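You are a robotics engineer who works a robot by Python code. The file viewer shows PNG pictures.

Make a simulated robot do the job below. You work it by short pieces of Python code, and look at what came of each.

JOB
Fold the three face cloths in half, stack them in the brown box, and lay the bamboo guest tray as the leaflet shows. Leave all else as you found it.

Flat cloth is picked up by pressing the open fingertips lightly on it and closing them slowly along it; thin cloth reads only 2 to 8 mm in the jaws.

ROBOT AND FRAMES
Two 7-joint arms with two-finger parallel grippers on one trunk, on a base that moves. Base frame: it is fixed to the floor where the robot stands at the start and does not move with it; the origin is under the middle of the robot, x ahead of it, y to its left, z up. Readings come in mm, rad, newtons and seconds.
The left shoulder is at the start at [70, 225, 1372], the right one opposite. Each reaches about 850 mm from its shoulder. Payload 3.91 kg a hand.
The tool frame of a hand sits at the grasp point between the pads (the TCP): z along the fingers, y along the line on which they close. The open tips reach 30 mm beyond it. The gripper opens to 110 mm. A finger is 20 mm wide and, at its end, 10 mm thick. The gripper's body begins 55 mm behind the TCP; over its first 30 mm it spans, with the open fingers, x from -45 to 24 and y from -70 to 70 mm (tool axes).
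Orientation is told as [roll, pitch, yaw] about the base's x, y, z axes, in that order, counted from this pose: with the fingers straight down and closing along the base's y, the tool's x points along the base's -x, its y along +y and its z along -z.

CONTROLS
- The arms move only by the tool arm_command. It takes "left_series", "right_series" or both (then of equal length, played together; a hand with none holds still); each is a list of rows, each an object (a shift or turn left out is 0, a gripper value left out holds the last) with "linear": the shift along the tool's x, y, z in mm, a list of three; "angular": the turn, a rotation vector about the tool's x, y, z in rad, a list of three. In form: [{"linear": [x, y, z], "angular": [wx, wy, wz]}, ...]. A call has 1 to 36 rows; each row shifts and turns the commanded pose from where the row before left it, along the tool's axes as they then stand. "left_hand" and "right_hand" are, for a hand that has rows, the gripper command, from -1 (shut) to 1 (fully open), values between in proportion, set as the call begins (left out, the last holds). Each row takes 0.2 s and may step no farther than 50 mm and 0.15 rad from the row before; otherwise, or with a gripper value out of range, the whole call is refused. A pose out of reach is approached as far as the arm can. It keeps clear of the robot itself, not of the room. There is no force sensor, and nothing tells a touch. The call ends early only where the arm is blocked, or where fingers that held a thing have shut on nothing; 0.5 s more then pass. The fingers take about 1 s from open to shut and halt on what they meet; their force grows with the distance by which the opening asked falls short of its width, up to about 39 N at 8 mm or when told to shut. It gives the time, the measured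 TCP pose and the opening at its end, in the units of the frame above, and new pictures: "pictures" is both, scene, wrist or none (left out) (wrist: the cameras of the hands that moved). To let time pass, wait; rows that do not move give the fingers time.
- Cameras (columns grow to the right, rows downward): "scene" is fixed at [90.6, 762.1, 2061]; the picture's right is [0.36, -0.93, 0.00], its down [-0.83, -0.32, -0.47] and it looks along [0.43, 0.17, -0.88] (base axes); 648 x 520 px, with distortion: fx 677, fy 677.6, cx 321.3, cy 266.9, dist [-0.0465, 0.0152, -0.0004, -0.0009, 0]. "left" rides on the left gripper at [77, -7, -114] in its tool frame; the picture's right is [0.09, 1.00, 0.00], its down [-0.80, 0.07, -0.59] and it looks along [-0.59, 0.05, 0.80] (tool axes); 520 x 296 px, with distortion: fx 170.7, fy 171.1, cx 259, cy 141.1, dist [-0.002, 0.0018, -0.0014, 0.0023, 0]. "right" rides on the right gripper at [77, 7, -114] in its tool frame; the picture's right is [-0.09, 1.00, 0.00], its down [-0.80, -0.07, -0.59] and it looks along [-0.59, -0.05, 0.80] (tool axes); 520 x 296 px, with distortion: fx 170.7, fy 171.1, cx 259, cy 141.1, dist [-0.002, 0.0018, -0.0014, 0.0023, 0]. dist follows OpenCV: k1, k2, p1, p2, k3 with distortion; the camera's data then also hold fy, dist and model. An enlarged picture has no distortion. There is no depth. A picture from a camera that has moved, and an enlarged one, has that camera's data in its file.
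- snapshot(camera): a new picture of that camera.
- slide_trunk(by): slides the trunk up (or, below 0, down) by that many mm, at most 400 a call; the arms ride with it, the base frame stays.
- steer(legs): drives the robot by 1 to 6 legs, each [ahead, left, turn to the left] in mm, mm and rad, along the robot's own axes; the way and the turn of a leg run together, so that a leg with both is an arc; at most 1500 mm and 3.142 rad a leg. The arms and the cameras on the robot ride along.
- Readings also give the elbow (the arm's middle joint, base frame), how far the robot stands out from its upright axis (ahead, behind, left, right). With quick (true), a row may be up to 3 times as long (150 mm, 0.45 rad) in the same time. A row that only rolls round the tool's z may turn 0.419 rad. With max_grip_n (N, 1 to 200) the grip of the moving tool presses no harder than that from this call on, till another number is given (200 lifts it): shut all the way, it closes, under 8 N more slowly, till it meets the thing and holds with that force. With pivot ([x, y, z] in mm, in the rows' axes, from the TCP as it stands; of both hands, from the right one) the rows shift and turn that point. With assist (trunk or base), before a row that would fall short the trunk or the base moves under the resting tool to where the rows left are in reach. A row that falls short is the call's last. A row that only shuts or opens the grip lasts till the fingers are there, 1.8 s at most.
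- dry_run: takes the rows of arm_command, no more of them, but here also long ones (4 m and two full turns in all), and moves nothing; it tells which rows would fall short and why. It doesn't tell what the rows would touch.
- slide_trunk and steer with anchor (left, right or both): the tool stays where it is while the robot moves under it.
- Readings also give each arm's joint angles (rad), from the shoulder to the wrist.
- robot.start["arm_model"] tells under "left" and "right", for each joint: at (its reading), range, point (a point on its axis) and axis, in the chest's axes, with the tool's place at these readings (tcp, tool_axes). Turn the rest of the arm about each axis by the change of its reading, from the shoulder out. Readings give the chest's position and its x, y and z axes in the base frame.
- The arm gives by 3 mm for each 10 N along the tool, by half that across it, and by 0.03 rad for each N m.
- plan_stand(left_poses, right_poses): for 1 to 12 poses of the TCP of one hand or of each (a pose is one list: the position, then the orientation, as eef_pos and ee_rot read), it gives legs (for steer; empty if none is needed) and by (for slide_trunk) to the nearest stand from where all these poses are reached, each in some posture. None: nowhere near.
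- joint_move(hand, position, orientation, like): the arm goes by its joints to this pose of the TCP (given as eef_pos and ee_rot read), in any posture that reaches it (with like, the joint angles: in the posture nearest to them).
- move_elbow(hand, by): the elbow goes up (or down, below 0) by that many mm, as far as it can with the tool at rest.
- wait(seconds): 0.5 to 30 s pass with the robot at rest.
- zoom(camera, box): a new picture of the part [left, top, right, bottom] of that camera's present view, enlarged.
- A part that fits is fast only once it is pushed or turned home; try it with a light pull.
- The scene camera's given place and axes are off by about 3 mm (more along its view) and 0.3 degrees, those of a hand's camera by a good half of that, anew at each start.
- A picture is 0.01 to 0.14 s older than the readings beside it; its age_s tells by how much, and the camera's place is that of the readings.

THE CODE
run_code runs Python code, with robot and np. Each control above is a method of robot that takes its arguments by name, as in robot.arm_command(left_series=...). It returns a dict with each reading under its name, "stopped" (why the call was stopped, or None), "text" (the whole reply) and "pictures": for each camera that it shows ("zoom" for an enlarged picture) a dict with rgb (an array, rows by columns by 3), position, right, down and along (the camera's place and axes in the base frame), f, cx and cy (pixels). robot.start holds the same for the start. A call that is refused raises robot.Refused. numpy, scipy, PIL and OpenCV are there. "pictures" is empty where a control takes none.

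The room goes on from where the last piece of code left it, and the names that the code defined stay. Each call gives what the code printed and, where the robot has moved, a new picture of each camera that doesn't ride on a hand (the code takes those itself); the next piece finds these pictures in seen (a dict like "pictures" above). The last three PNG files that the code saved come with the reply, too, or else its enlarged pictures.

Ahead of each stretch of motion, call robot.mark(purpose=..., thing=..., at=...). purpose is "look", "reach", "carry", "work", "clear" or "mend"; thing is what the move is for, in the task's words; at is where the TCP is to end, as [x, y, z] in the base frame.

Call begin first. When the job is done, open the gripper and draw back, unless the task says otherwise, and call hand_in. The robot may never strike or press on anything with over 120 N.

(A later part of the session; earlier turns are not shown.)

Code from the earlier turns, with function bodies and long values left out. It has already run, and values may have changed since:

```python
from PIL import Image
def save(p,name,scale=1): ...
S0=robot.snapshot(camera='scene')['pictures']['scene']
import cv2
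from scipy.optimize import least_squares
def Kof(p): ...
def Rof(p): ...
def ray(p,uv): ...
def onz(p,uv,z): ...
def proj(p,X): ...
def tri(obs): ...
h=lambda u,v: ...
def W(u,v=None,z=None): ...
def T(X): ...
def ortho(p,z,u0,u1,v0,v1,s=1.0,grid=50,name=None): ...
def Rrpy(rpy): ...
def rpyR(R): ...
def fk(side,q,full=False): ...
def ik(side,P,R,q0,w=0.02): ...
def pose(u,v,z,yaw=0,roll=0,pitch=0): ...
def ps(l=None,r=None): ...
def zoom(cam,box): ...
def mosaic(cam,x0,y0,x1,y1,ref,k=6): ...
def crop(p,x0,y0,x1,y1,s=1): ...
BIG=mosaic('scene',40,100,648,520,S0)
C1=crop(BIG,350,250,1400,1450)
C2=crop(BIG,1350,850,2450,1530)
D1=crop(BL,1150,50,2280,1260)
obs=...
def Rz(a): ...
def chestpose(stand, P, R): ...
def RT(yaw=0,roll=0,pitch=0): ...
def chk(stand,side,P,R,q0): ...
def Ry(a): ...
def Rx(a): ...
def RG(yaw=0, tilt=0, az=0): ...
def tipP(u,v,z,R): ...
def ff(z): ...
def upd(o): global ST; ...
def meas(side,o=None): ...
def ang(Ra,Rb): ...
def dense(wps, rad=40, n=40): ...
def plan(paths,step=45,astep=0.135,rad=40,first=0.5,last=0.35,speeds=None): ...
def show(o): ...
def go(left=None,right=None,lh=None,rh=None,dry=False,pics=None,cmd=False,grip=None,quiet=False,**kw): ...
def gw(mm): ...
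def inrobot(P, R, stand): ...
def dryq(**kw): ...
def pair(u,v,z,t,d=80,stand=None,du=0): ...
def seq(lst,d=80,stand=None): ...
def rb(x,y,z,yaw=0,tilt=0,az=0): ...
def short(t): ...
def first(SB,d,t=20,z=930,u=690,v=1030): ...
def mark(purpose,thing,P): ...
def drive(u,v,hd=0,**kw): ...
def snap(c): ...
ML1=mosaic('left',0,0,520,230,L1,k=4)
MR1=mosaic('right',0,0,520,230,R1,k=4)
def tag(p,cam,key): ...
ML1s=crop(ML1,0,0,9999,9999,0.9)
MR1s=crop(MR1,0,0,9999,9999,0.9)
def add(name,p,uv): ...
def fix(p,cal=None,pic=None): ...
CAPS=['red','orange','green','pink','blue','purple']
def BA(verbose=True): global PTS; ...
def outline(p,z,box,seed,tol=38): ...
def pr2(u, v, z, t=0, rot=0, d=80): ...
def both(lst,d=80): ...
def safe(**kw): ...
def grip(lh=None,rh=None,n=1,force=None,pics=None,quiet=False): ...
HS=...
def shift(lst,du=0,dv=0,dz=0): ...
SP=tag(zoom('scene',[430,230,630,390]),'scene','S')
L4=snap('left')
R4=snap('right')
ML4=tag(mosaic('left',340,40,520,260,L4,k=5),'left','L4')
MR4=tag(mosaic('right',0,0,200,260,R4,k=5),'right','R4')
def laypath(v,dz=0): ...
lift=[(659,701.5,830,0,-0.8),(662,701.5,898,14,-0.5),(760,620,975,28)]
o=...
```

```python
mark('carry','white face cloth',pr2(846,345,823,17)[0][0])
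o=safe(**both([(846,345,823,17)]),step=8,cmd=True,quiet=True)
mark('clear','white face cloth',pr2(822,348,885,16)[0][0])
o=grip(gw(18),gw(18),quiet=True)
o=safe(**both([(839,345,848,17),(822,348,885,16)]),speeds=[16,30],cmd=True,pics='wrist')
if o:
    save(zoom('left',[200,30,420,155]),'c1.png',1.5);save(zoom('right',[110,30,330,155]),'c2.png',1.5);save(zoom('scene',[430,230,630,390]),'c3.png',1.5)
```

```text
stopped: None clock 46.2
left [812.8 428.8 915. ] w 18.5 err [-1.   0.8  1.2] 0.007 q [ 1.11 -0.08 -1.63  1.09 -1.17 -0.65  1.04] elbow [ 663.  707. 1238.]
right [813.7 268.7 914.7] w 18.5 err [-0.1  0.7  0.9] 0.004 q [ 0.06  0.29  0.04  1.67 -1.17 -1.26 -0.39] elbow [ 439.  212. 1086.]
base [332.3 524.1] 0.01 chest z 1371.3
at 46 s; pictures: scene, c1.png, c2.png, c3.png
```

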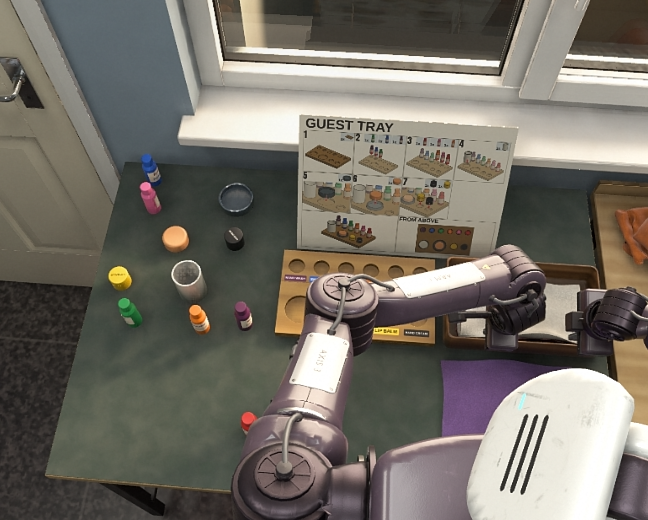

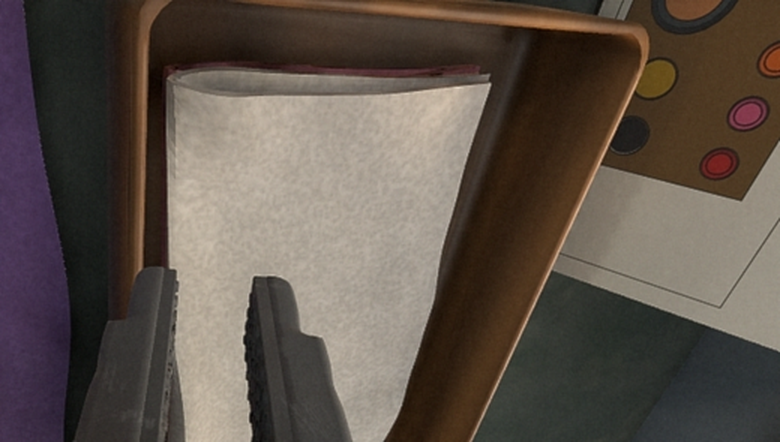

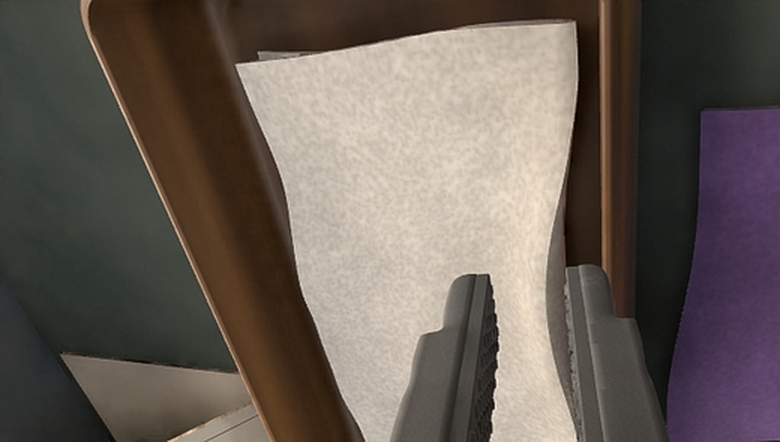

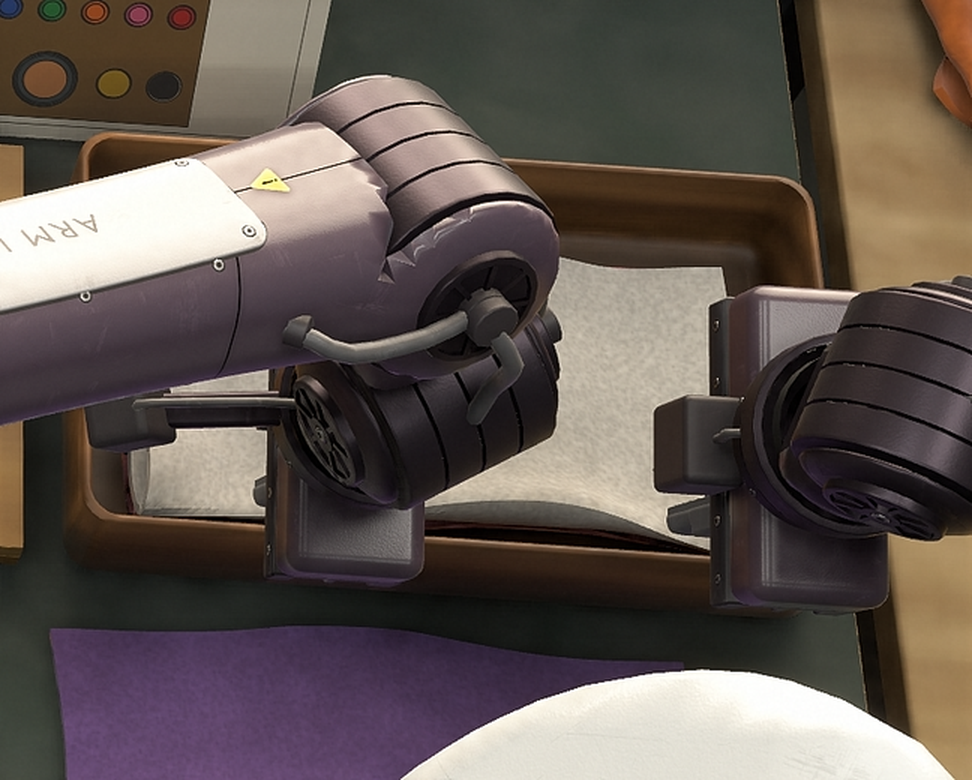

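```python
mark('reach','purple face cloth',pr2(658,370.5,781,0,0)[0][0])
o=safe(**both([(740,358,878,12),(662,370,835,3),(658,370.5,806,0),(658,370.5,781,0)]),speeds=[40,40,25,12],rad=[40,25,8],lh=gw(50),rh=gw(50),cmd=True,pics='wrist')
if o:
    Image.fromarray(np.hstack([o['pictures']['left']['rgb'],o['pictures']['right']['rgb']]).astype(np.uint8)).resize((1560,444)).save('c1.png')
    SP=tag(zoom('scene',[430,230,630,390]),'scene','S');save(SP,'c2.png',1.5);_=ortho(fix(SP),805,790,1010,170,520,3,50,'c3.png')
```

```text
stopped: None clock 48.2
left [656.9 451.4 813.6] w 50.5 err [-1.1  0.9  2.6] 0.005 q [ 0.86 -0.01 -1.72  1.19 -1.14 -0.6   1.11] elbow [ 623.  727. 1174.]
right [658.3 290.9 813.8] w 50.5 err [0.3 0.4 2.8] 0.003 q [-0.28  0.25  0.    1.7  -1.01 -1.28 -0.5 ] elbow [ 343.  221. 1087.]
base [332.3 524.1] 0.01 chest z 1371.5
at 48 s; pictures: scene, c1.png, c2.png, c3.png
```

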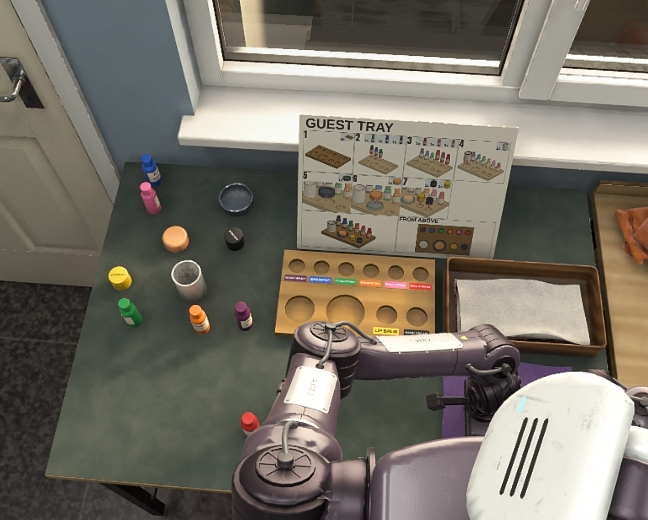

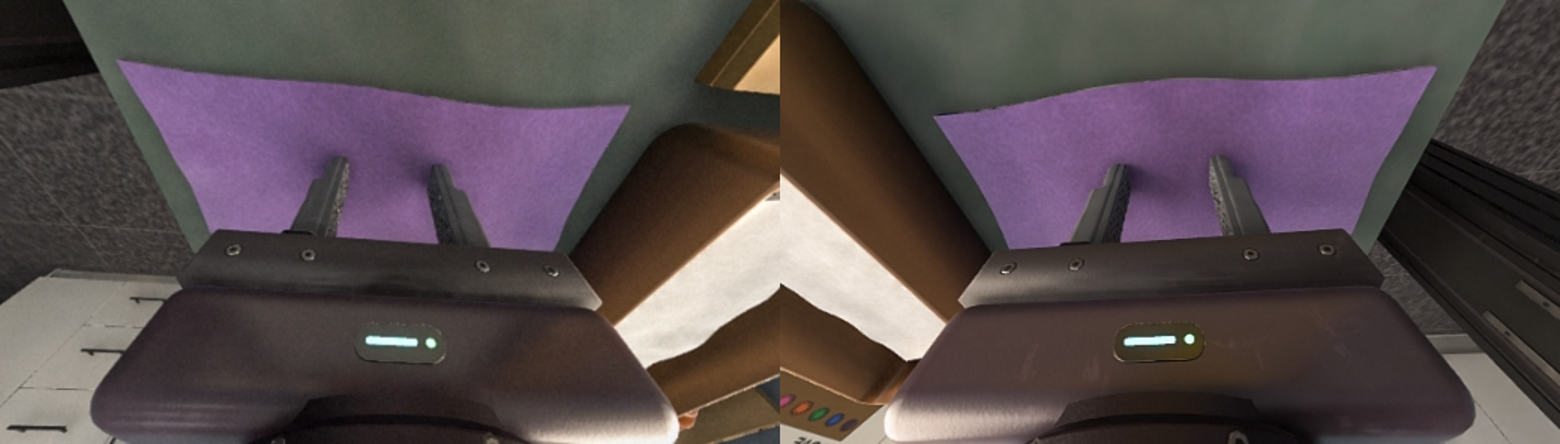

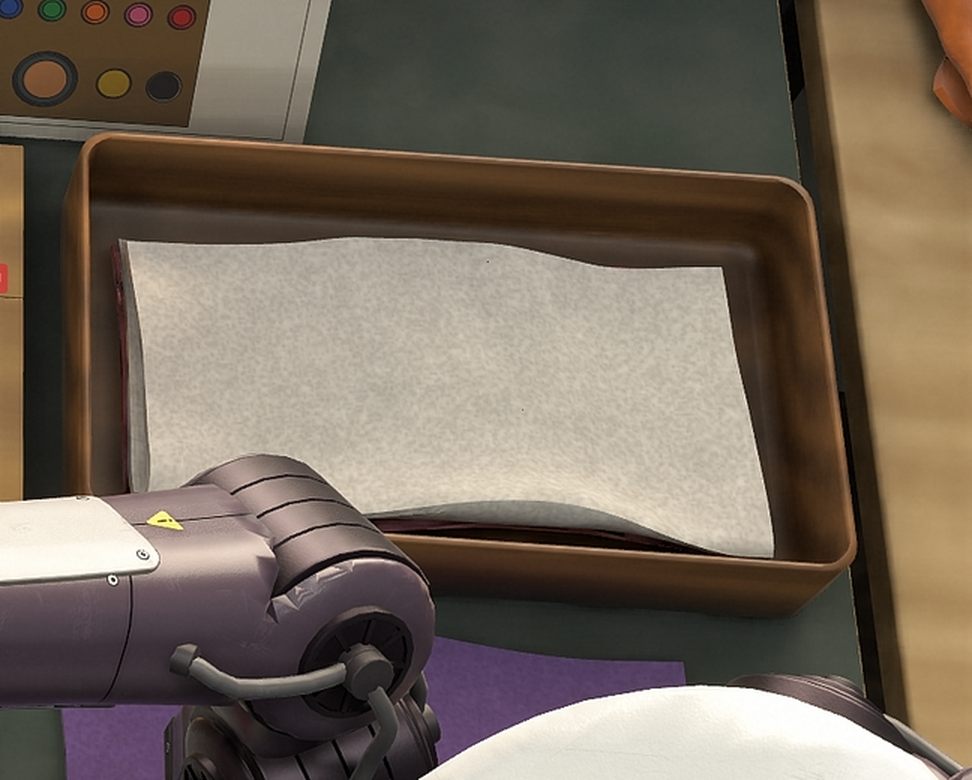

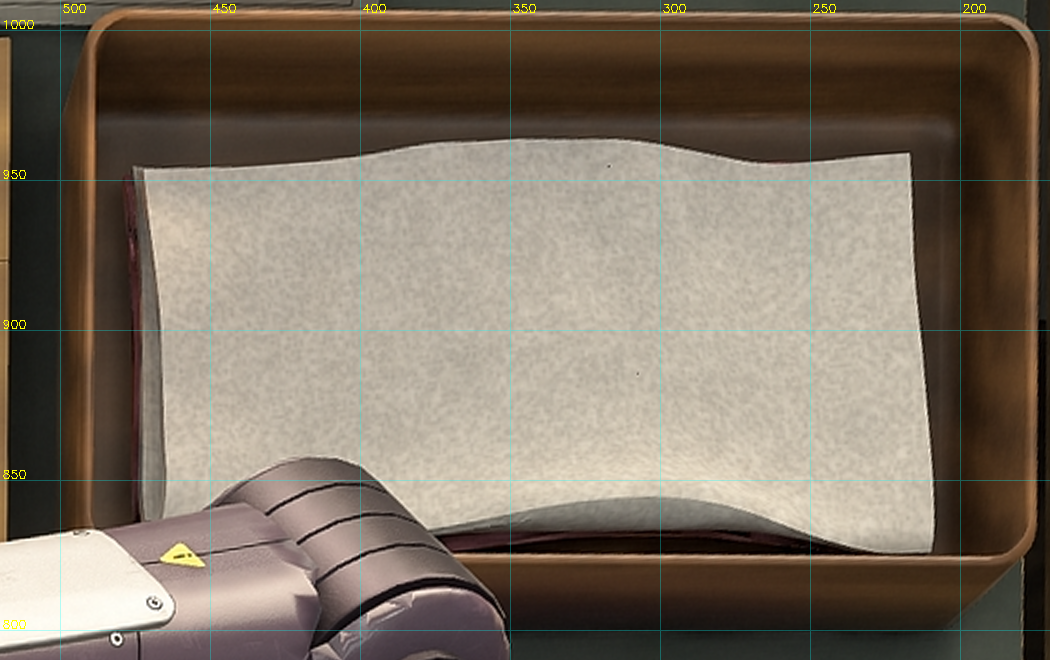

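```python
def laypath(v,dz=0):
    return [(930,v,985,32),(957,v,940+dz,35),(967,v,910+dz,35),(921,v,869+dz,30),(875,v,831+dz,24),(847,v,813+dz,18)]
mark('work','fold purple face cloth',pr2(658,370.5,781)[0][0])
o=grip(-1,-1,force=25,pics='wrist')
Image.fromarray(np.hstack([o['pictures']['left']['rgb'],o['pictures']['right']['rgb']]).astype(np.uint8)).resize((1560,444)).save('c0.png')
if 3<o['left_width']<9 and 3<o['right_width']<9:
    mark('carry','purple face cloth',pr2(847,343,832,18)[0][0])
    lift=[(658,370.5,830,0),(662,370.5,898,14),(760,358,978,28)]
    o=safe(**both(lift+laypath(343,19)),speeds=[25,35,42,40,22,14,22,22,14],rad=[20,30,60,40,15,8,30,15],cmd=True,pics='wrist')
    if o:
        a=zoom('left',[200,30,420,155]);b=zoom('right',[110,30,330,155]);Image.fromarray(np.hstack([a['rgb'],b['rgb']]).astype(np.uint8)).resize((1560,444)).save('c1.png');save(zoom('scene',[430,230,630,390]),'c3.png',1.5)
```

```text
stopped: None clock 51.5
left [657.  450.9 813.5] w 4.5 err [-1.   0.4  2.5] 0.005 q [ 0.86 -0.02 -1.72  1.18 -1.15 -0.6   1.11] elbow [ 622.  725. 1174.]
right [658.1 291.1 813.6] w 4.5 err [0.1 0.6 2.6] 0.003 q [-0.28  0.25  0.    1.7  -1.01 -1.29 -0.5 ] elbow [ 342.  223. 1086.]
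base [332.3 524.1] 0.01 chest z 1371.3
stopped: None clock 56.8
left [836.8 423.3 861.2] w 4.2 err [-0.9  0.3  0.7] 0.003 q [ 1.15 -0.23 -1.94  0.83 -0.94 -0.4   1.05] elbow [ 658.  663. 1248.]
right [838.1 263.7 861.8] w 4.2 err [0.3 0.7 1.3] 0.005 q [ 0.07  0.37 -0.12  1.51 -0.73 -1.09 -0.68] elbow [ 442.  192. 1093.]
base [332.3 524.1] 0.01 chest z 1371.8
at 57 s; pictures: scene, c0.png, c1.png, c3.png
```

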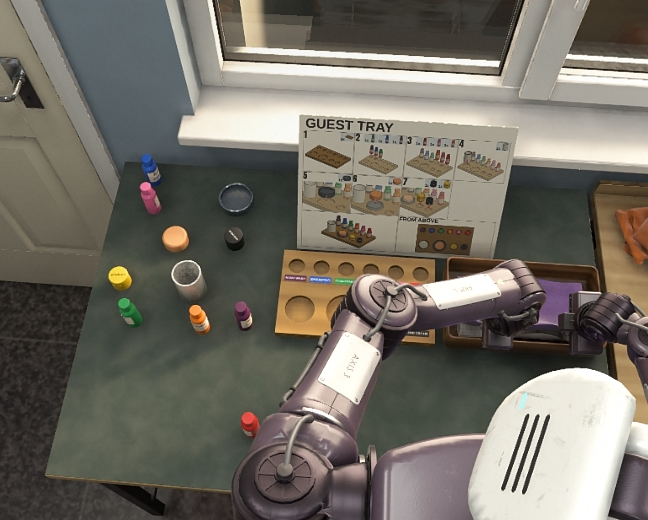

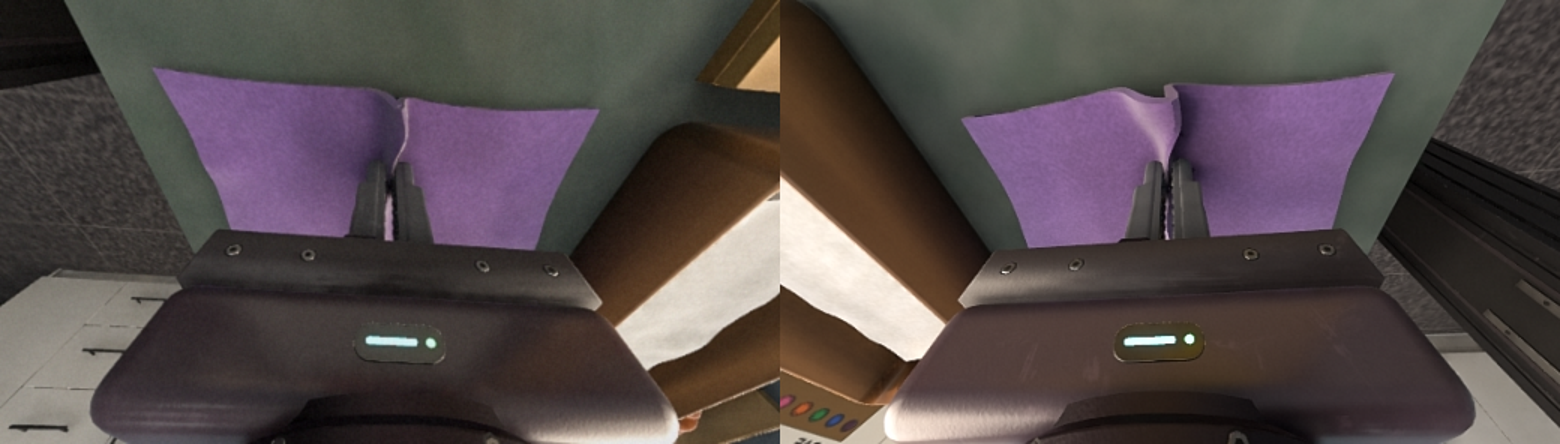

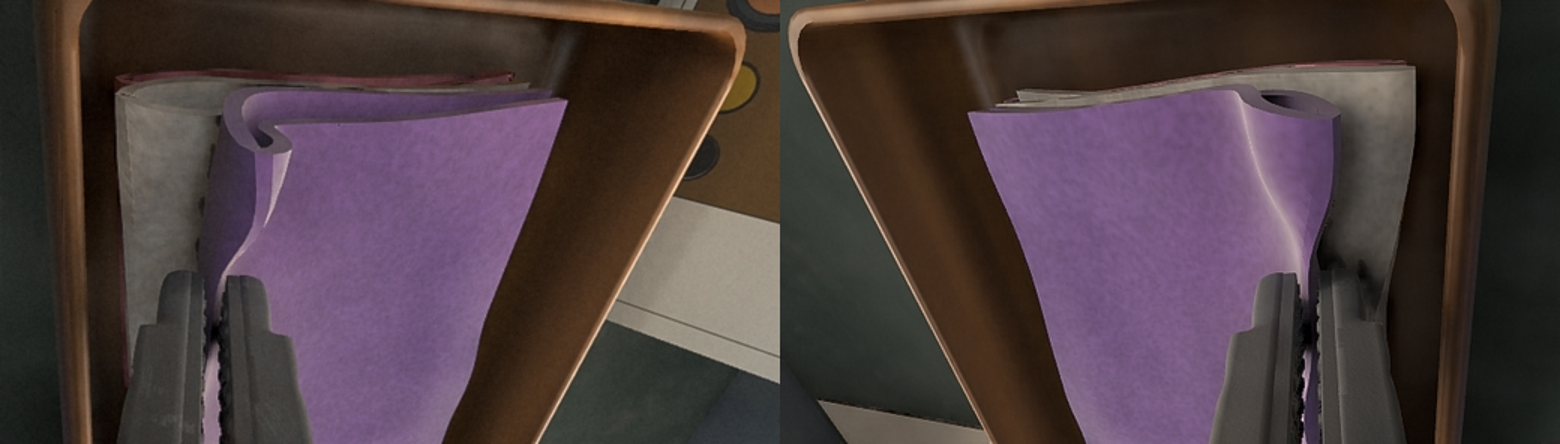

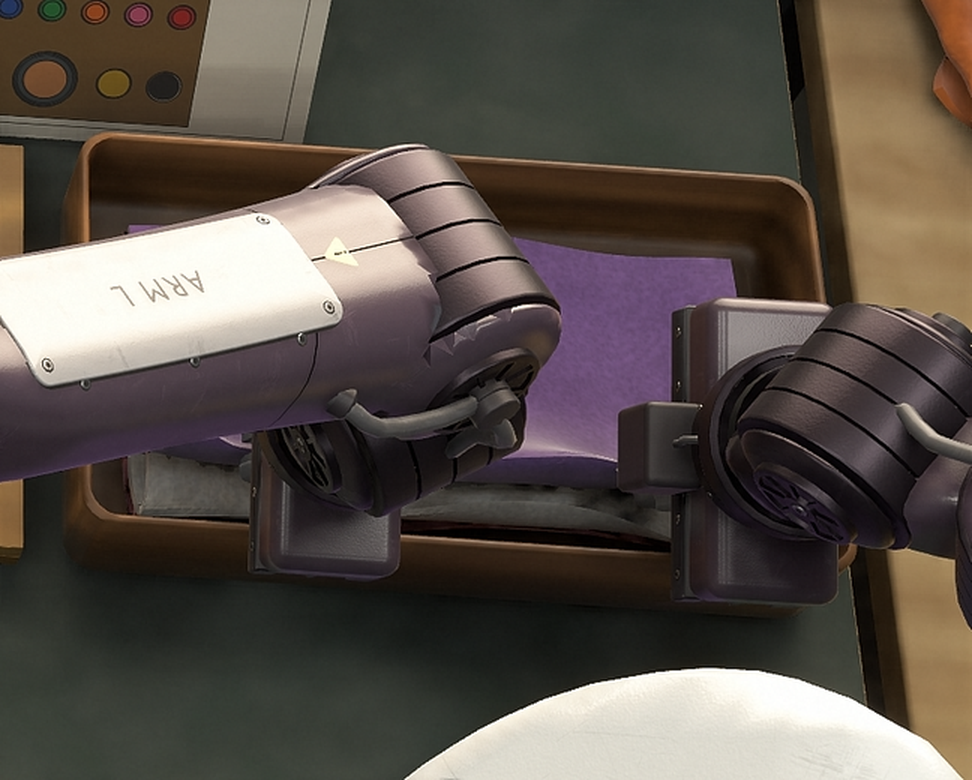

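```python
mark('clear','purple face cloth',pr2(790,350,890,16)[0][0])
o=grip(gw(18),gw(18),quiet=True)
o=safe(**both([(841,343,840,18),(828,344,854,18),(790,352,890,16)]),speeds=[9,14,30],rad=[4,10],cmd=True,pics='wrist')
if o:
    a=zoom('left',[200,30,460,178]);b=zoom('right',[60,30,320,178]);Image.fromarray(np.hstack([a['rgb'],b['rgb']]).astype(np.uint8)).resize((1820,518)).save('c1.png');save(zoom('scene',[430,230,630,390]),'c3.png',1.5)
```

```text
stopped: None clock 59.3
left [780.8 432.4 920.4] w 18.2 err [-0.9  0.4  1.6] 0.005 q [ 1.25 -0.08 -1.85  1.26 -1.16 -0.5   1.3 ] elbow [ 677.  707. 1273.]
right [781.6 272.1 919.4] w 18.2 err [-0.1  0.1  0.6] 0.006 q [-0.06  0.16  0.16  1.8  -1.13 -1.35 -0.55] elbow [ 403.  246. 1076.]
base [332.3 524.1] 0.01 chest z 1371.8
at 59 s; pictures: scene, c1.png, c3.png
```

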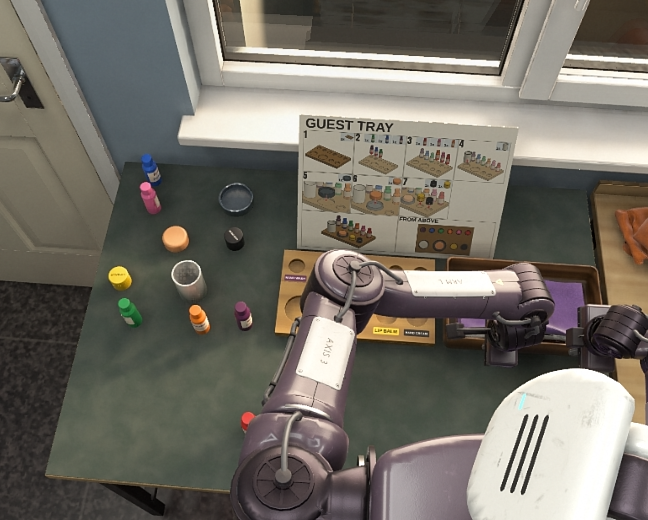

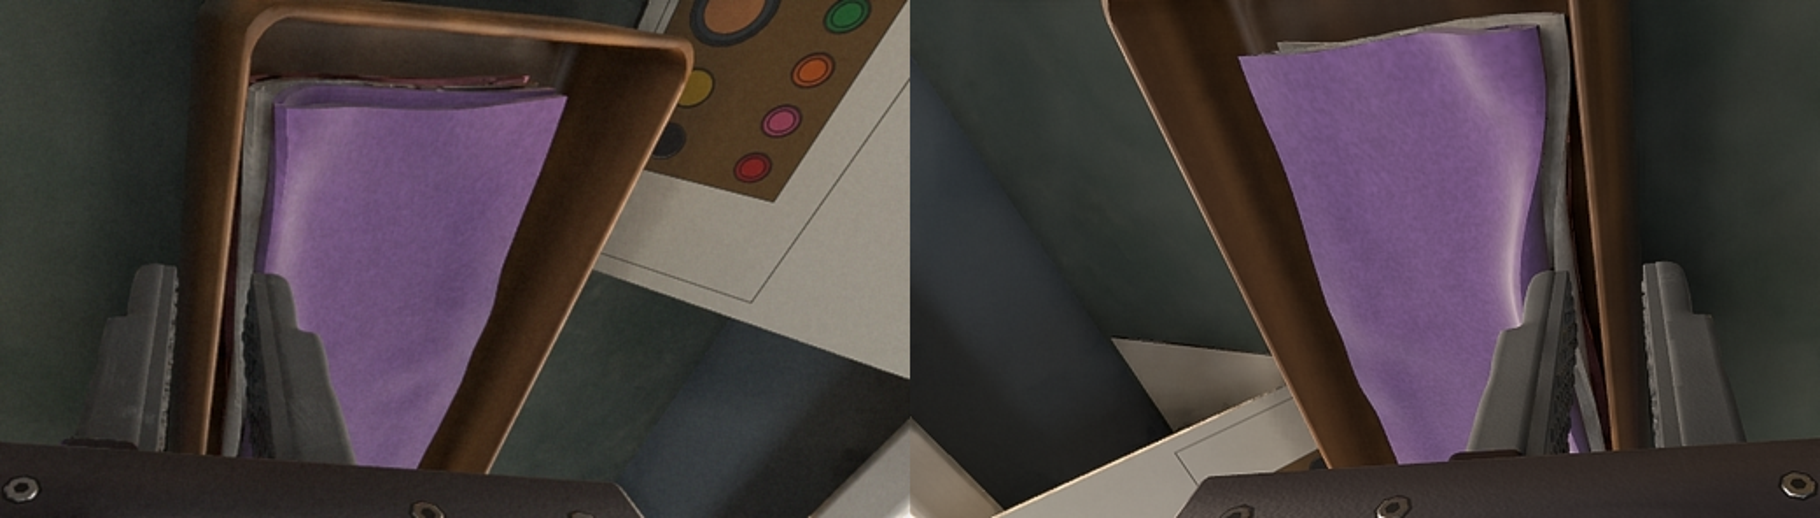

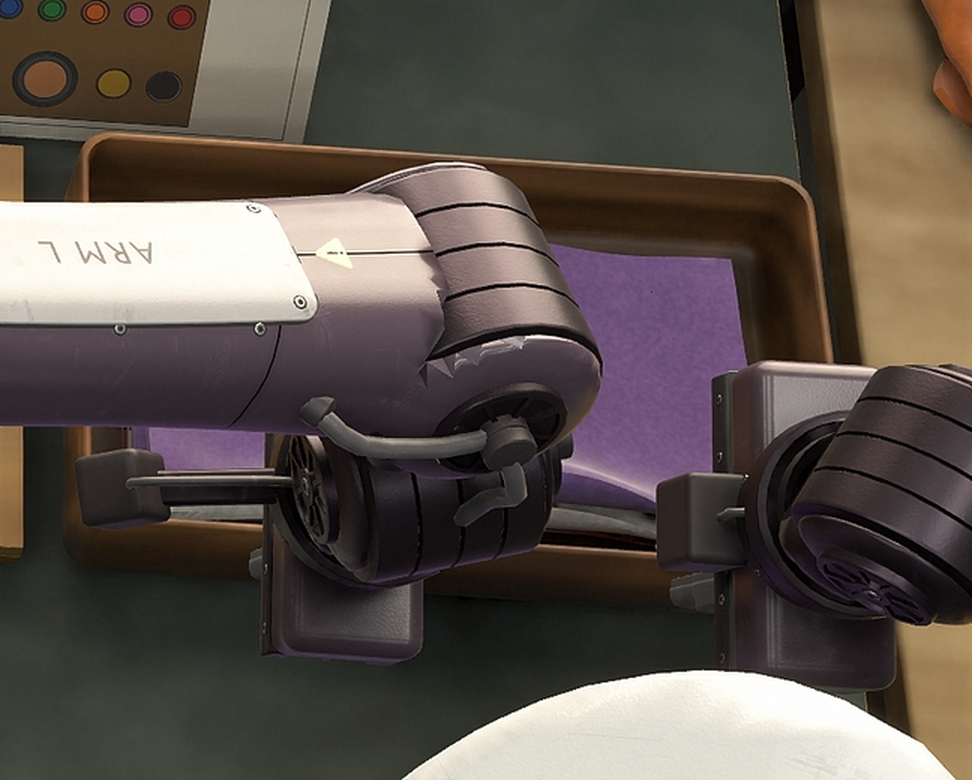

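```python
save(crop(BIG,720,60,1250,420,1.5),'c1.png')
save(ML4,'c2.png',0.8);save(MR4,'c3.png',0.8)
X,e=tri([(fix(ML1s),(1811,391)),(fix(MR1s),(215,516))]);print(T(X).round(),e)
X,e=tri([(fix(ML1s),(1760,372)),(fix(MR1s),(215,516))]);print(T(X).round(),e)
X,e=tri([(fix(ML1s),(1760,372)),(fix(MR1s),(256,495))]);print(T(X).round(),e)
X,e=tri([(fix(ML1s),(1705,377)),(fix(MR1s),(256,495))]);print(T(X).round(),e)
X,e=tri([(fix(S0),h(357,272)),(fix(MR1s),(215,516))]);print(T(X).round(),e)
X,e=tri([(fix(S0),h(360,289)),(fix(MR1s),(256,495))]);print(T(X).round(),e)
X,e=tri([(fix(S0),h(364,232)),(fix(ML1s),(1811,391))]);print(T(X).round(),e)
```

```text
[1198. 1078.  931.] [6.7, 6.7]
[1201. 1079.  919.] [4.1, 4.1]
[1201. 1078.  907.] [7.6, 7.6]
[1182. 1072.  904.] [1.1, 1.1]
[1190. 1073.  926.] [1.3, 1.3]
[1185. 1072.  904.] [0.1, 0.1]
[1240. 1072.  930.] [1.1, 1.1]
at 59 s; pictures: c1.png, c2.png, c3.png
```

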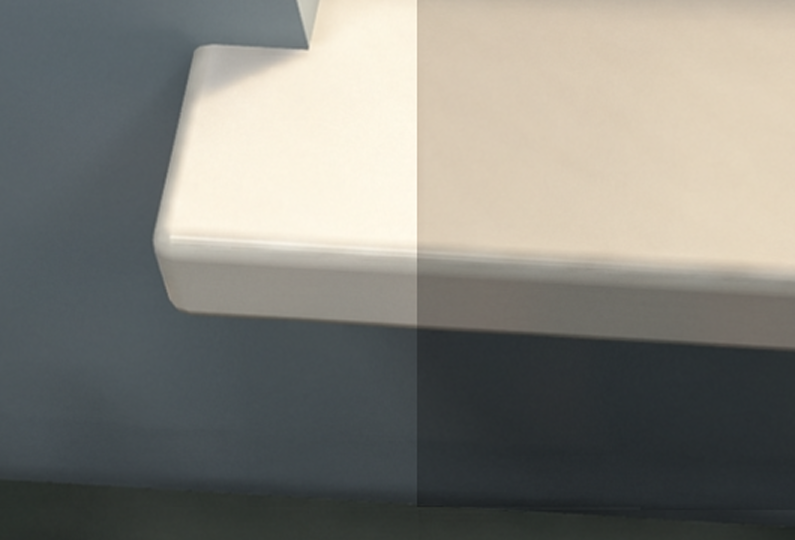

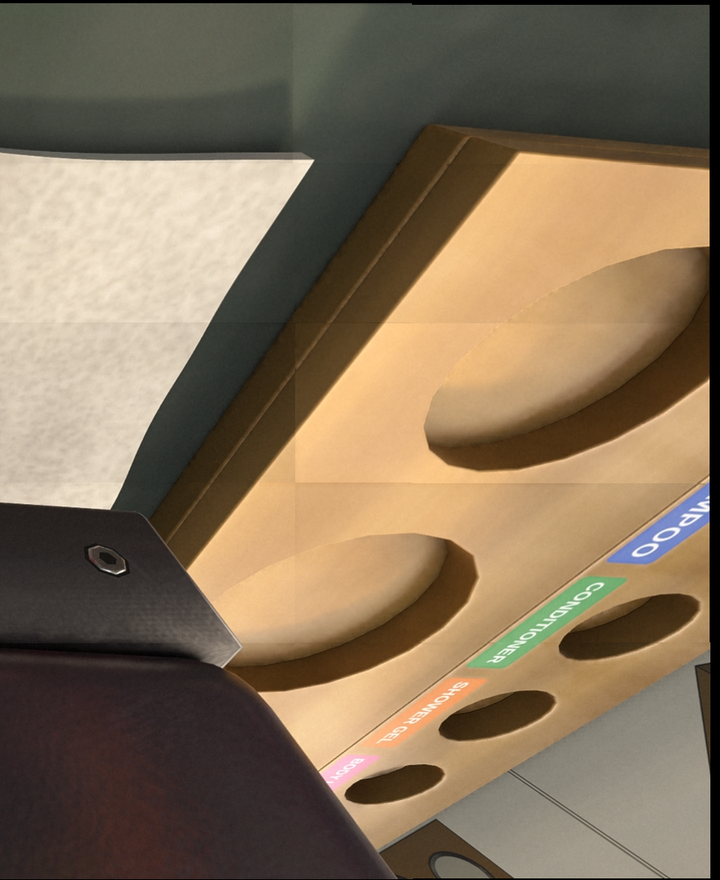

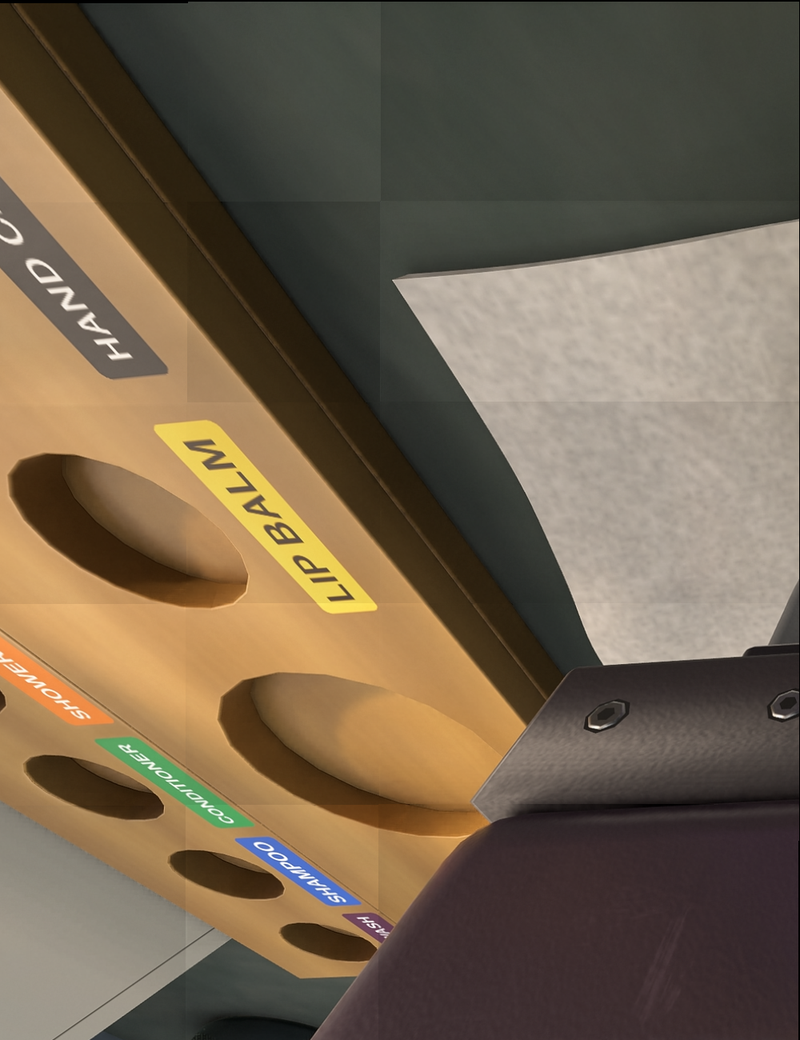

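```python
ML4s=crop(ML4,0,0,9999,9999,0.8);MR4s=crop(MR4,0,0,9999,9999,0.8)
add('trFL',C2,(59,543));add('trFL',ML4s,(516,152));add('trBL',C2,(117,48));add('trBL',MR4s,(301,977))
for n,uv in dict(h3=(629,625),h4=(497,714.5),h5=(394,783)).items(): add(n,ML4s,uv)
for n,uv in dict(h3=(94,787.5),h2=(227,874.5),h1=(329,941.5)).items(): add(n,MR4s,uv)
obs['soap']=[o_ for o_ in obs['soap'] if o_[0]['cam']=='scene'];obs['lip']=obs['lip'][:1]
BA()
X=W(PTS['trFL'])
for t in (8,9,10,15,16,17,18): print(t,proj(fix(ML4s),X-[0,0,t]).round(1))
```

```text
cost 15.5 80
scene [-0.8  0.5  1.7] [ 0.19  0.15 -0.07]
left [ 0.6 -0.2 -1.4] [ 0.09 -0.01  0.  ]
right [ 0.6 -0.7 -0.1] [0.08 0.01 0.14]
L0 [-0.2  0.1  0.1] [0.01 0.05 0.02]
L1 [ 0.1 -0.   0.2] [ 0.03 -0.02 -0.02]
L2 [-0.   0.1 -0.2] [-0. -0.  0.]
L3 [ 0.1 -0.1  0.1] [-0.01 -0.03  0.01]
L4 [ 0.  -0.  -0.2] [-0.   -0.   -0.02]
R0 [-0.1 -0.2  0. ] [-0.01  0.02  0.02]
R1 [0.2 0.1 0. ] [ 0.03 -0.    0.  ]
R2 [-0.  -0.  -0.2] [-0.01 -0.    0.01]
R3 [ 0.   0.  -0.1] [ 0.   -0.    0.01]
R4 [ 0.1 -0.   0.2] [-0.   -0.02 -0.01]
pinkFL [ 531.4 1171.6  785.4]
pinkFR [517.1 912.4 785.4]
pinkBR [778.7 895.  785.4]
pinkBL [ 792.6 1154.1  785.6]
whFL [525.3 837.6 785.5]
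puFR [523.2 243.4 785.5]
puBR [784.9 244.  785.5]
red [618.  859.8 867.2]
orange [819.7 987.  867.2]
green [ 824.3 1127.7  867.3]
pink [1096.3 1138.   867.1]
blue [1169.6 1150.6  867.2]
tumb [ 899.8 1018.3  863.4]
cream [1020.5  945.   815.1]
dish [1124.4  955.   802.7]
tabBL [1221.1 1231.8  778.5]
purple [833.3 900.3 867.2]
h1 [965.  805.7 798.9]
h2 [964.7 753.8 799. ]
h3 [965.1 701.8 798.8]
h4 [964.3 649.8 799. ]
h5 [964.2 597.7 798.8]
h6 [964.  545.7 798.9]
trBR [999.9 515.7 798.3]
trFL [812.4 835.8 799.1]
trBL [1001.6  835.4  798.8]
8 [[475.6 139.5]]
9 [[470.8 138.1]]
10 [[466.1 136.7]]
15 [[443.1 129.9]]
16 [[438.7 128.6]]
17 [[434.3 127.3]]
18 [[430. 126.]]
at 59 s; pictures: none, as the robot has not moved
```

```python
ZT=781.;ZH=790.;ZTR=799.
def circ(c,r,z,n=72):
    a=np.linspace(0,2*np.pi,n+1);return np.array([W(c[0]+r*np.cos(t),c[1]+r*np.sin(t),z) for t in a])
def overlay(p,circles,name=None,s=1,col=(0,255,255)):
    q=fix(p);im=np.ascontiguousarray(cv2.resize(p['rgb'].astype(np.uint8),None,fx=s,fy=s,interpolation=cv2.INTER_CUBIC))
    for c,r,z in circles:
        X=circ(c,r,z)
        if (((X-q['position'])@q['along'])<10).any(): continue
        uv=(proj(q,X)+.5)*s-.5
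        if np.abs(uv).max()>2e4: continue
        for a in uv[::2]: cv2.circle(im,tuple(int(round(x*16)) for x in a),12,col,-1,cv2.LINE_AA,4)
    if name: Image.fromarray(im).save(name)
    return im
def fitcirc(p,c,r,z,sign=0,span=3.0,arc=None):
    # refine a circle on plane z from the strongest radial edge
    q=fix(p);g=cv2.GaussianBlur(p['rgb'].astype(np.float32),(0,0),0.8);c=np.array(c[:2],float)
    for it in range(3):
        a=np.linspace(0,2*np.pi,90,endpoint=False) if arc is None else np.radians(np.linspace(*arc,60));rs=np.arange(-span,span+.01,.1)+r;P=[];w=[]
        for t in a:
            uv=proj(q,[W(c[0]+x*np.cos(t),c[1]+x*np.sin(t),z) for x in rs]).astype(np.float32)
            v=cv2.remap(g,uv[None,:,0],uv[None,:,1],cv2.INTER_LINEAR)[0];dg=np.linalg.norm(v[4:]-v[:-4],axis=1);k=dg.argmax()
            P.append(c+rs[k+2]*np.array([np.cos(t),np.sin(t)]));w.append(min(dg[k],15))
        P=np.array(P);w=np.array(w)/15
        s=least_squares(lambda x:w*(np.linalg.norm(P-x[:2],axis=1)-x[2]),np.r_[c,r],loss='cauchy',f_scale=.25);c=s.x[:2];r=s.x[2];span=max(1.2,span*.6)
    return c,r
H={}
for n,r in dict(h1=17.5,h2=17.5,h3=17.5,h4=17.5,h5=17.5,h6=17.5,hT=30.5,hD=39,hL=21.5,hC=21.5).items():
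    c0=T(onz(fix(C2),HS[n],ZTR));c,rr=fitcirc(C2,c0,r,ZTR,span=2);H[n]=(c,rr);print(n,c.round(1),round(rr,1))
IT={}
for n,(uv,r,z) in dict(tumb=((526,788),28,863.4),dish=((825,334),36.5,802.7),cream=((811,561),19.5,815.1),lip=((112,800),19.5,815.1),soap=((458,570),27,803)).items():
    IT[n]=(T(onz(fix(C1),uv,z))[:2],r,z);print(n,IT[n])
for n in CAPS: IT[n]=(PTS[n][:2],15.2,867.2)
cs=[]
for n,(c,r,z) in IT.items():
    if n in CAPS: cs+=[(c,11,z-.5),(c,11,z-20),(c,r,ZT+58),(c,r,ZT+1)]
    else: cs+=[(c,r,z-.5),(c,r,ZT+1)]
overlay(C1,cs,'c1.png',1.2);overlay(ML1,cs,'c2.png');overlay(C2,[(c,r,ZTR) for c,r in H.values()],'c3.png')
im=Image.open('c2.png').crop((1150,0,2000,650));im.resize((1530,1170),Image.LANCZOS).save('c2.png')
```

```text
h1 [964.9 805.8] 17.0
h2 [964.7 753.9] 17.0
h3 [964.5 702. ] 17.0
h4 [964.4 650. ] 17.0
h5 [964.2 597.9] 17.0
h6 [964. 546.] 17.0
hT [867.  791.4] 30.4
hD [866.6 698.3] 39.3
hL [866.3 614.4] 21.5
hC [866.1 553.4] 21.5
tumb (array([ 899.94704142, 1018.32588698]), 28, 863.4)
dish (array([1124.02777989,  955.1404927 ]), 36.5, 802.7)
cream (array([1020.40261258,  945.10337403]), 19.5, 815.1)
lip (array([ 909.13223506, 1172.33028449]), 19.5, 815.1)
soap (array([1014.72849533, 1072.89491742]), 27, 803)
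at 59 s; pictures: c1.png, c3.png, c2.png
```

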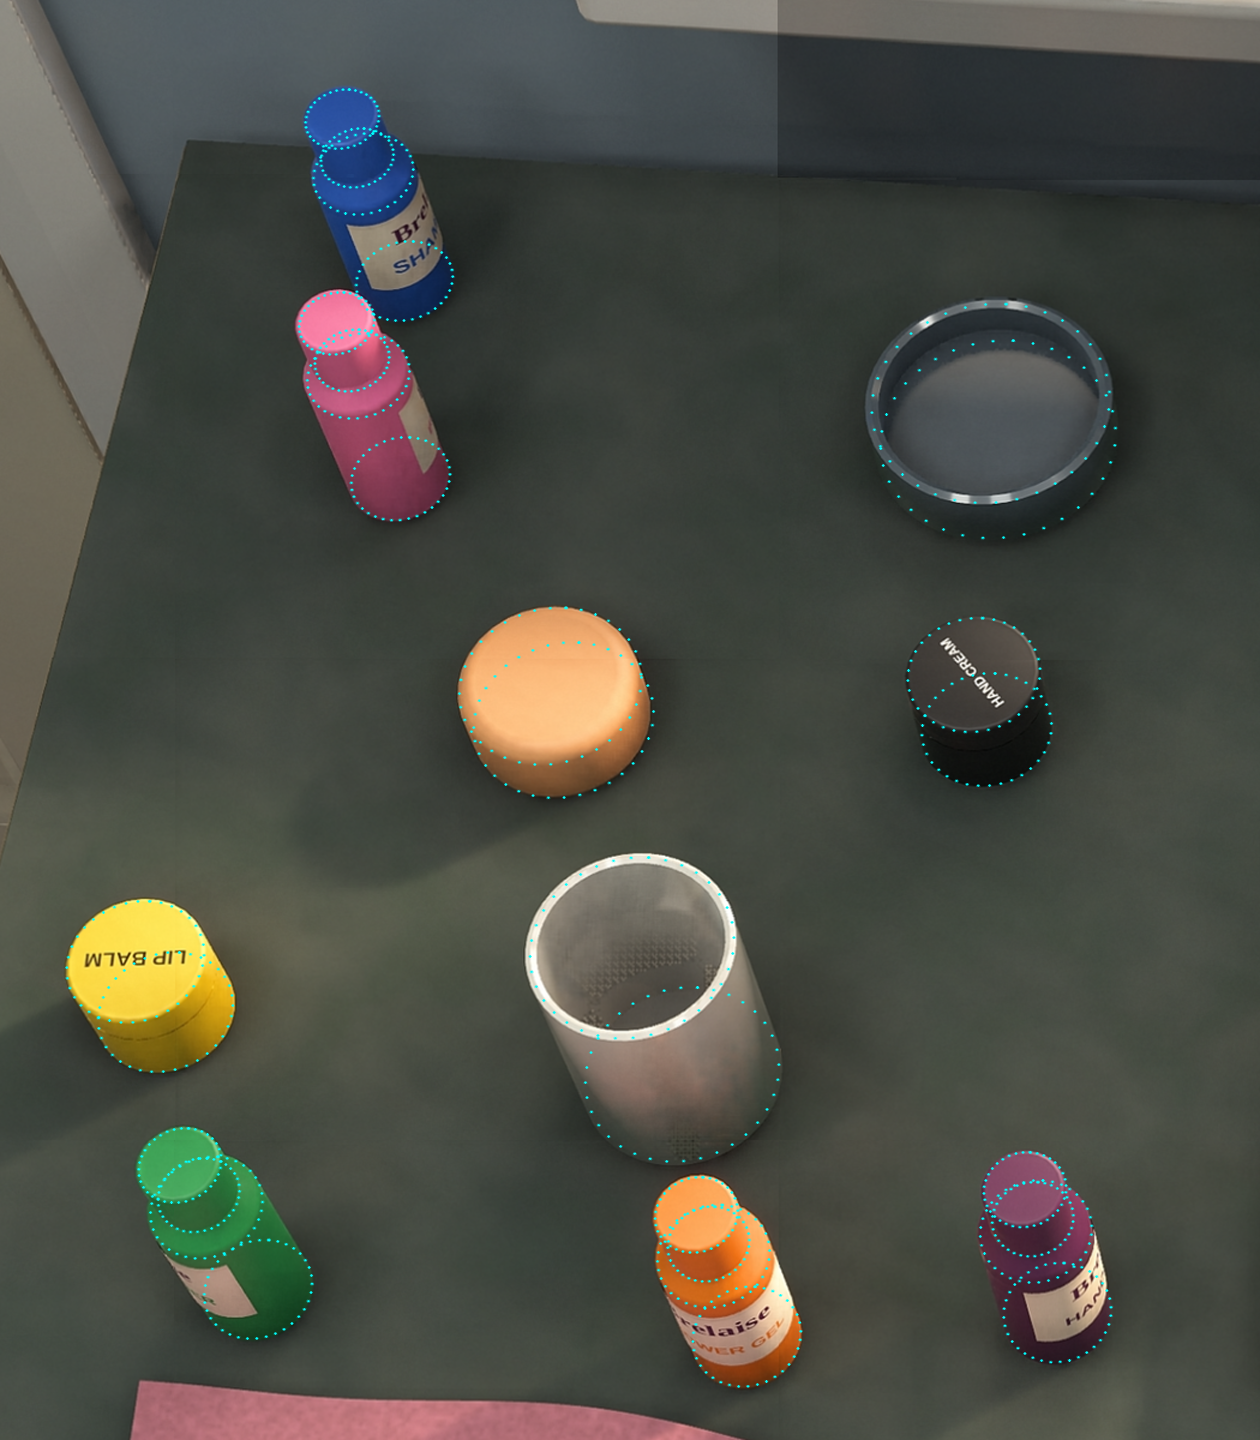

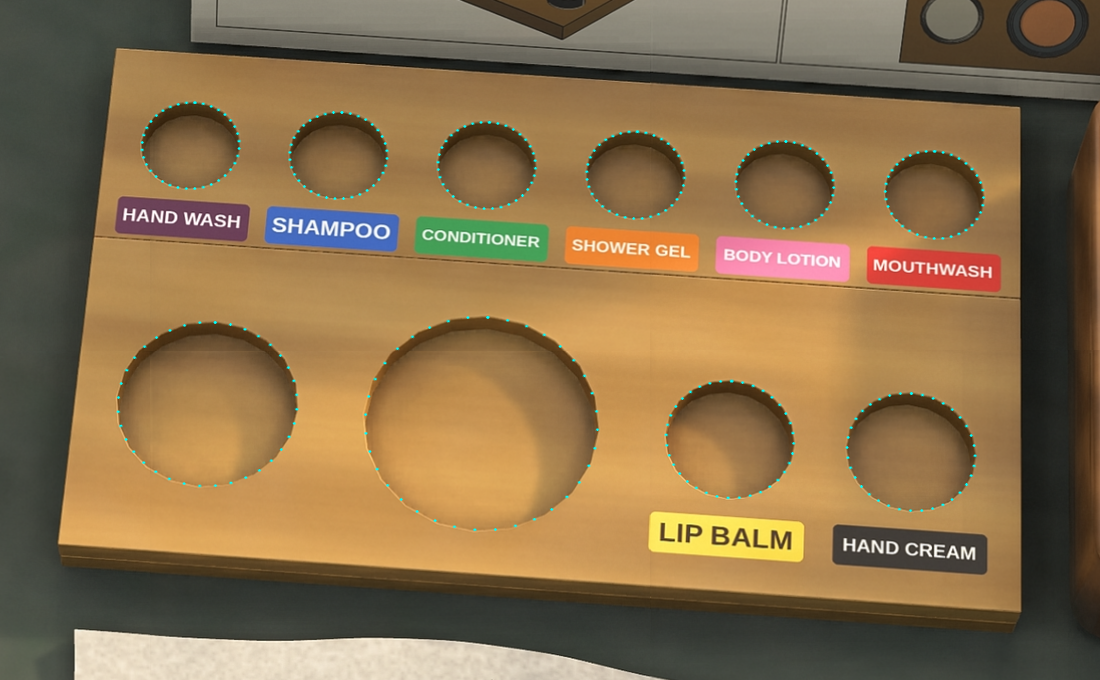

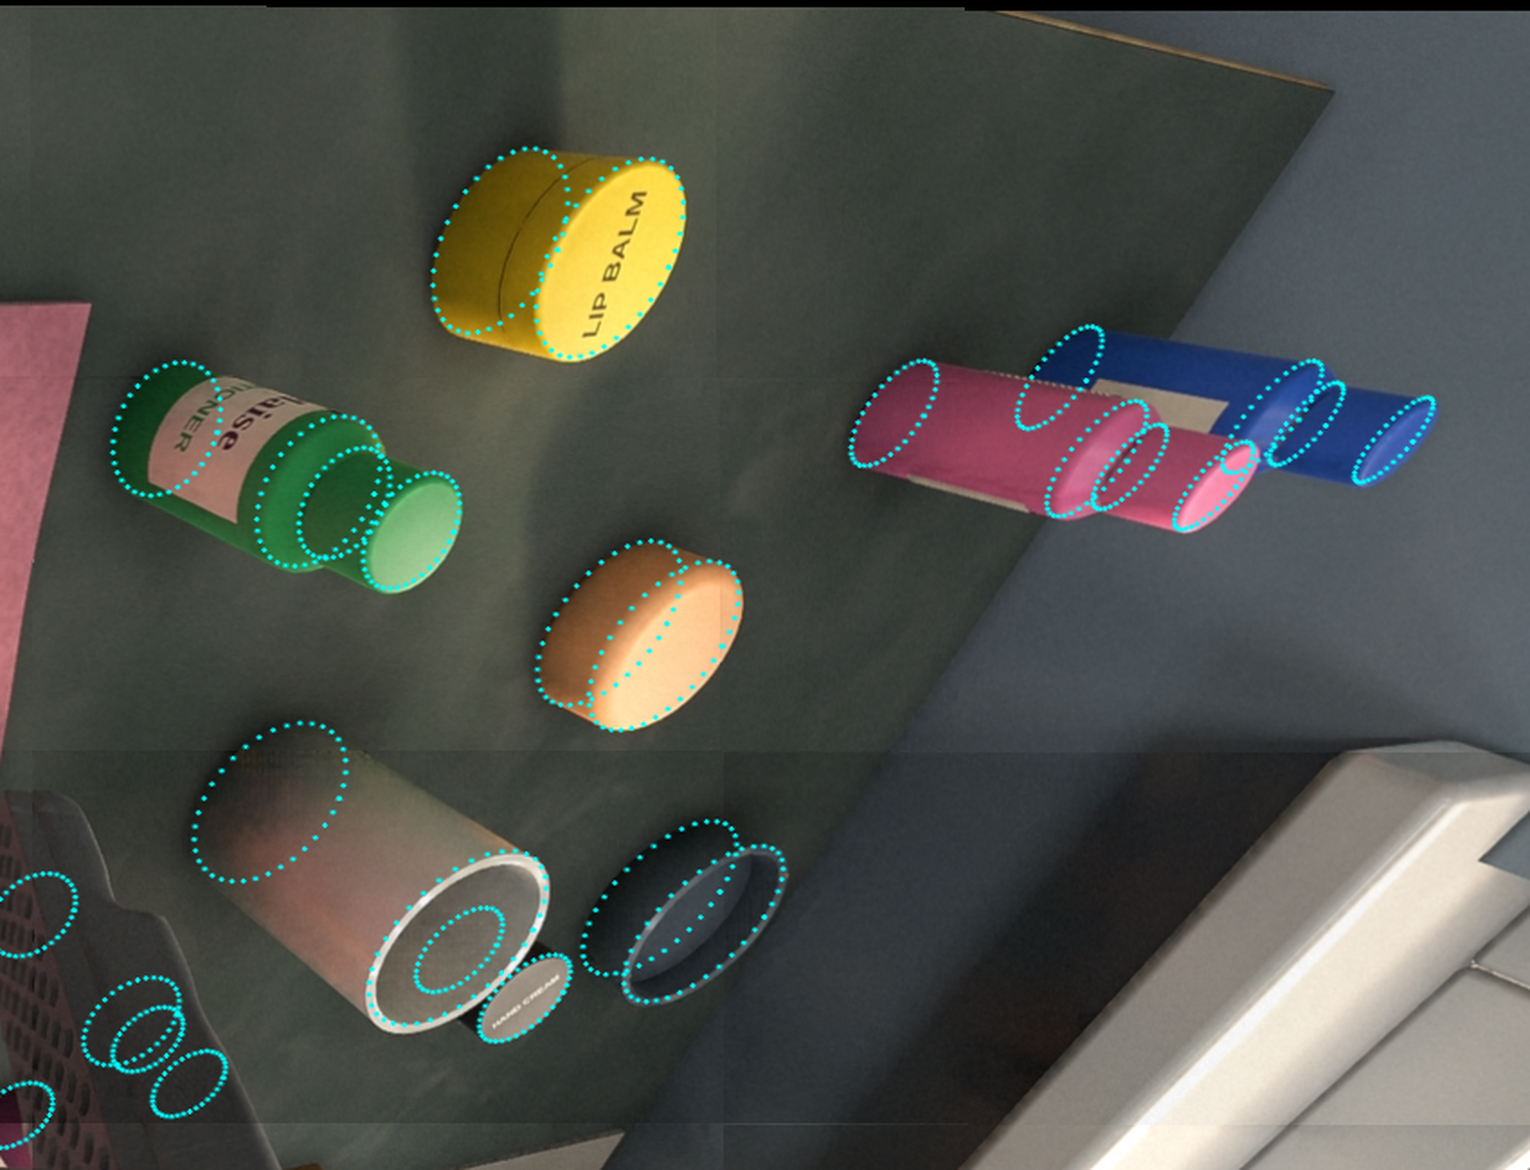

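```python
def unwrap(ps_,c,r=15.0):
    az=np.radians(np.arange(0,360,1.0));zs=np.arange(ZT+60,ZT,-.33);out=np.zeros((len(zs),len(az),3),np.uint8);best=np.zeros(len(az))
    for p in ps_:
        q=fix(p);cam=T(q['position'])
        for j,a in enumerate(az):
            n=np.array([np.cos(a),np.sin(a)]);dv=cam[:2]-c;w=n@dv/np.linalg.norm(dv)
            if w>max(best[j],.1):
                uv=proj(q,[W(c[0]+r*n[0],c[1]+r*n[1],z) for z in zs]).astype(np.float32)
                if uv.min()<0 or uv[:,0].max()>p['rgb'].shape[1] or uv[:,1].max()>p['rgb'].shape[0]: continue
                out[:,j]=cv2.remap(p['rgb'].astype(np.uint8),uv[None,:,0],uv[None,:,1],cv2.INTER_LINEAR)[0];best[j]=w
    return out
rows=[]
for n,ps_ in dict(blue=[BIG,MR1],pink=[BIG,MR1],green=[BIG,ML1],orange=[BIG,MR1],purple=[BIG,MR1],red=[BIG,D1]).items():
    im=cv2.resize(unwrap(ps_,IT[n][0]),(1080,150))
    for a in range(0,360,30): cv2.putText(im,str(a),(a*3,12),0,.45,(255,255,0),1);cv2.line(im,(a*3,0),(a*3,20),(255,255,0),1)
    rows.append(im)
Image.fromarray(np.vstack(rows)).save('c1.png')
```

```text
at 59 s; pictures: c1.png
```

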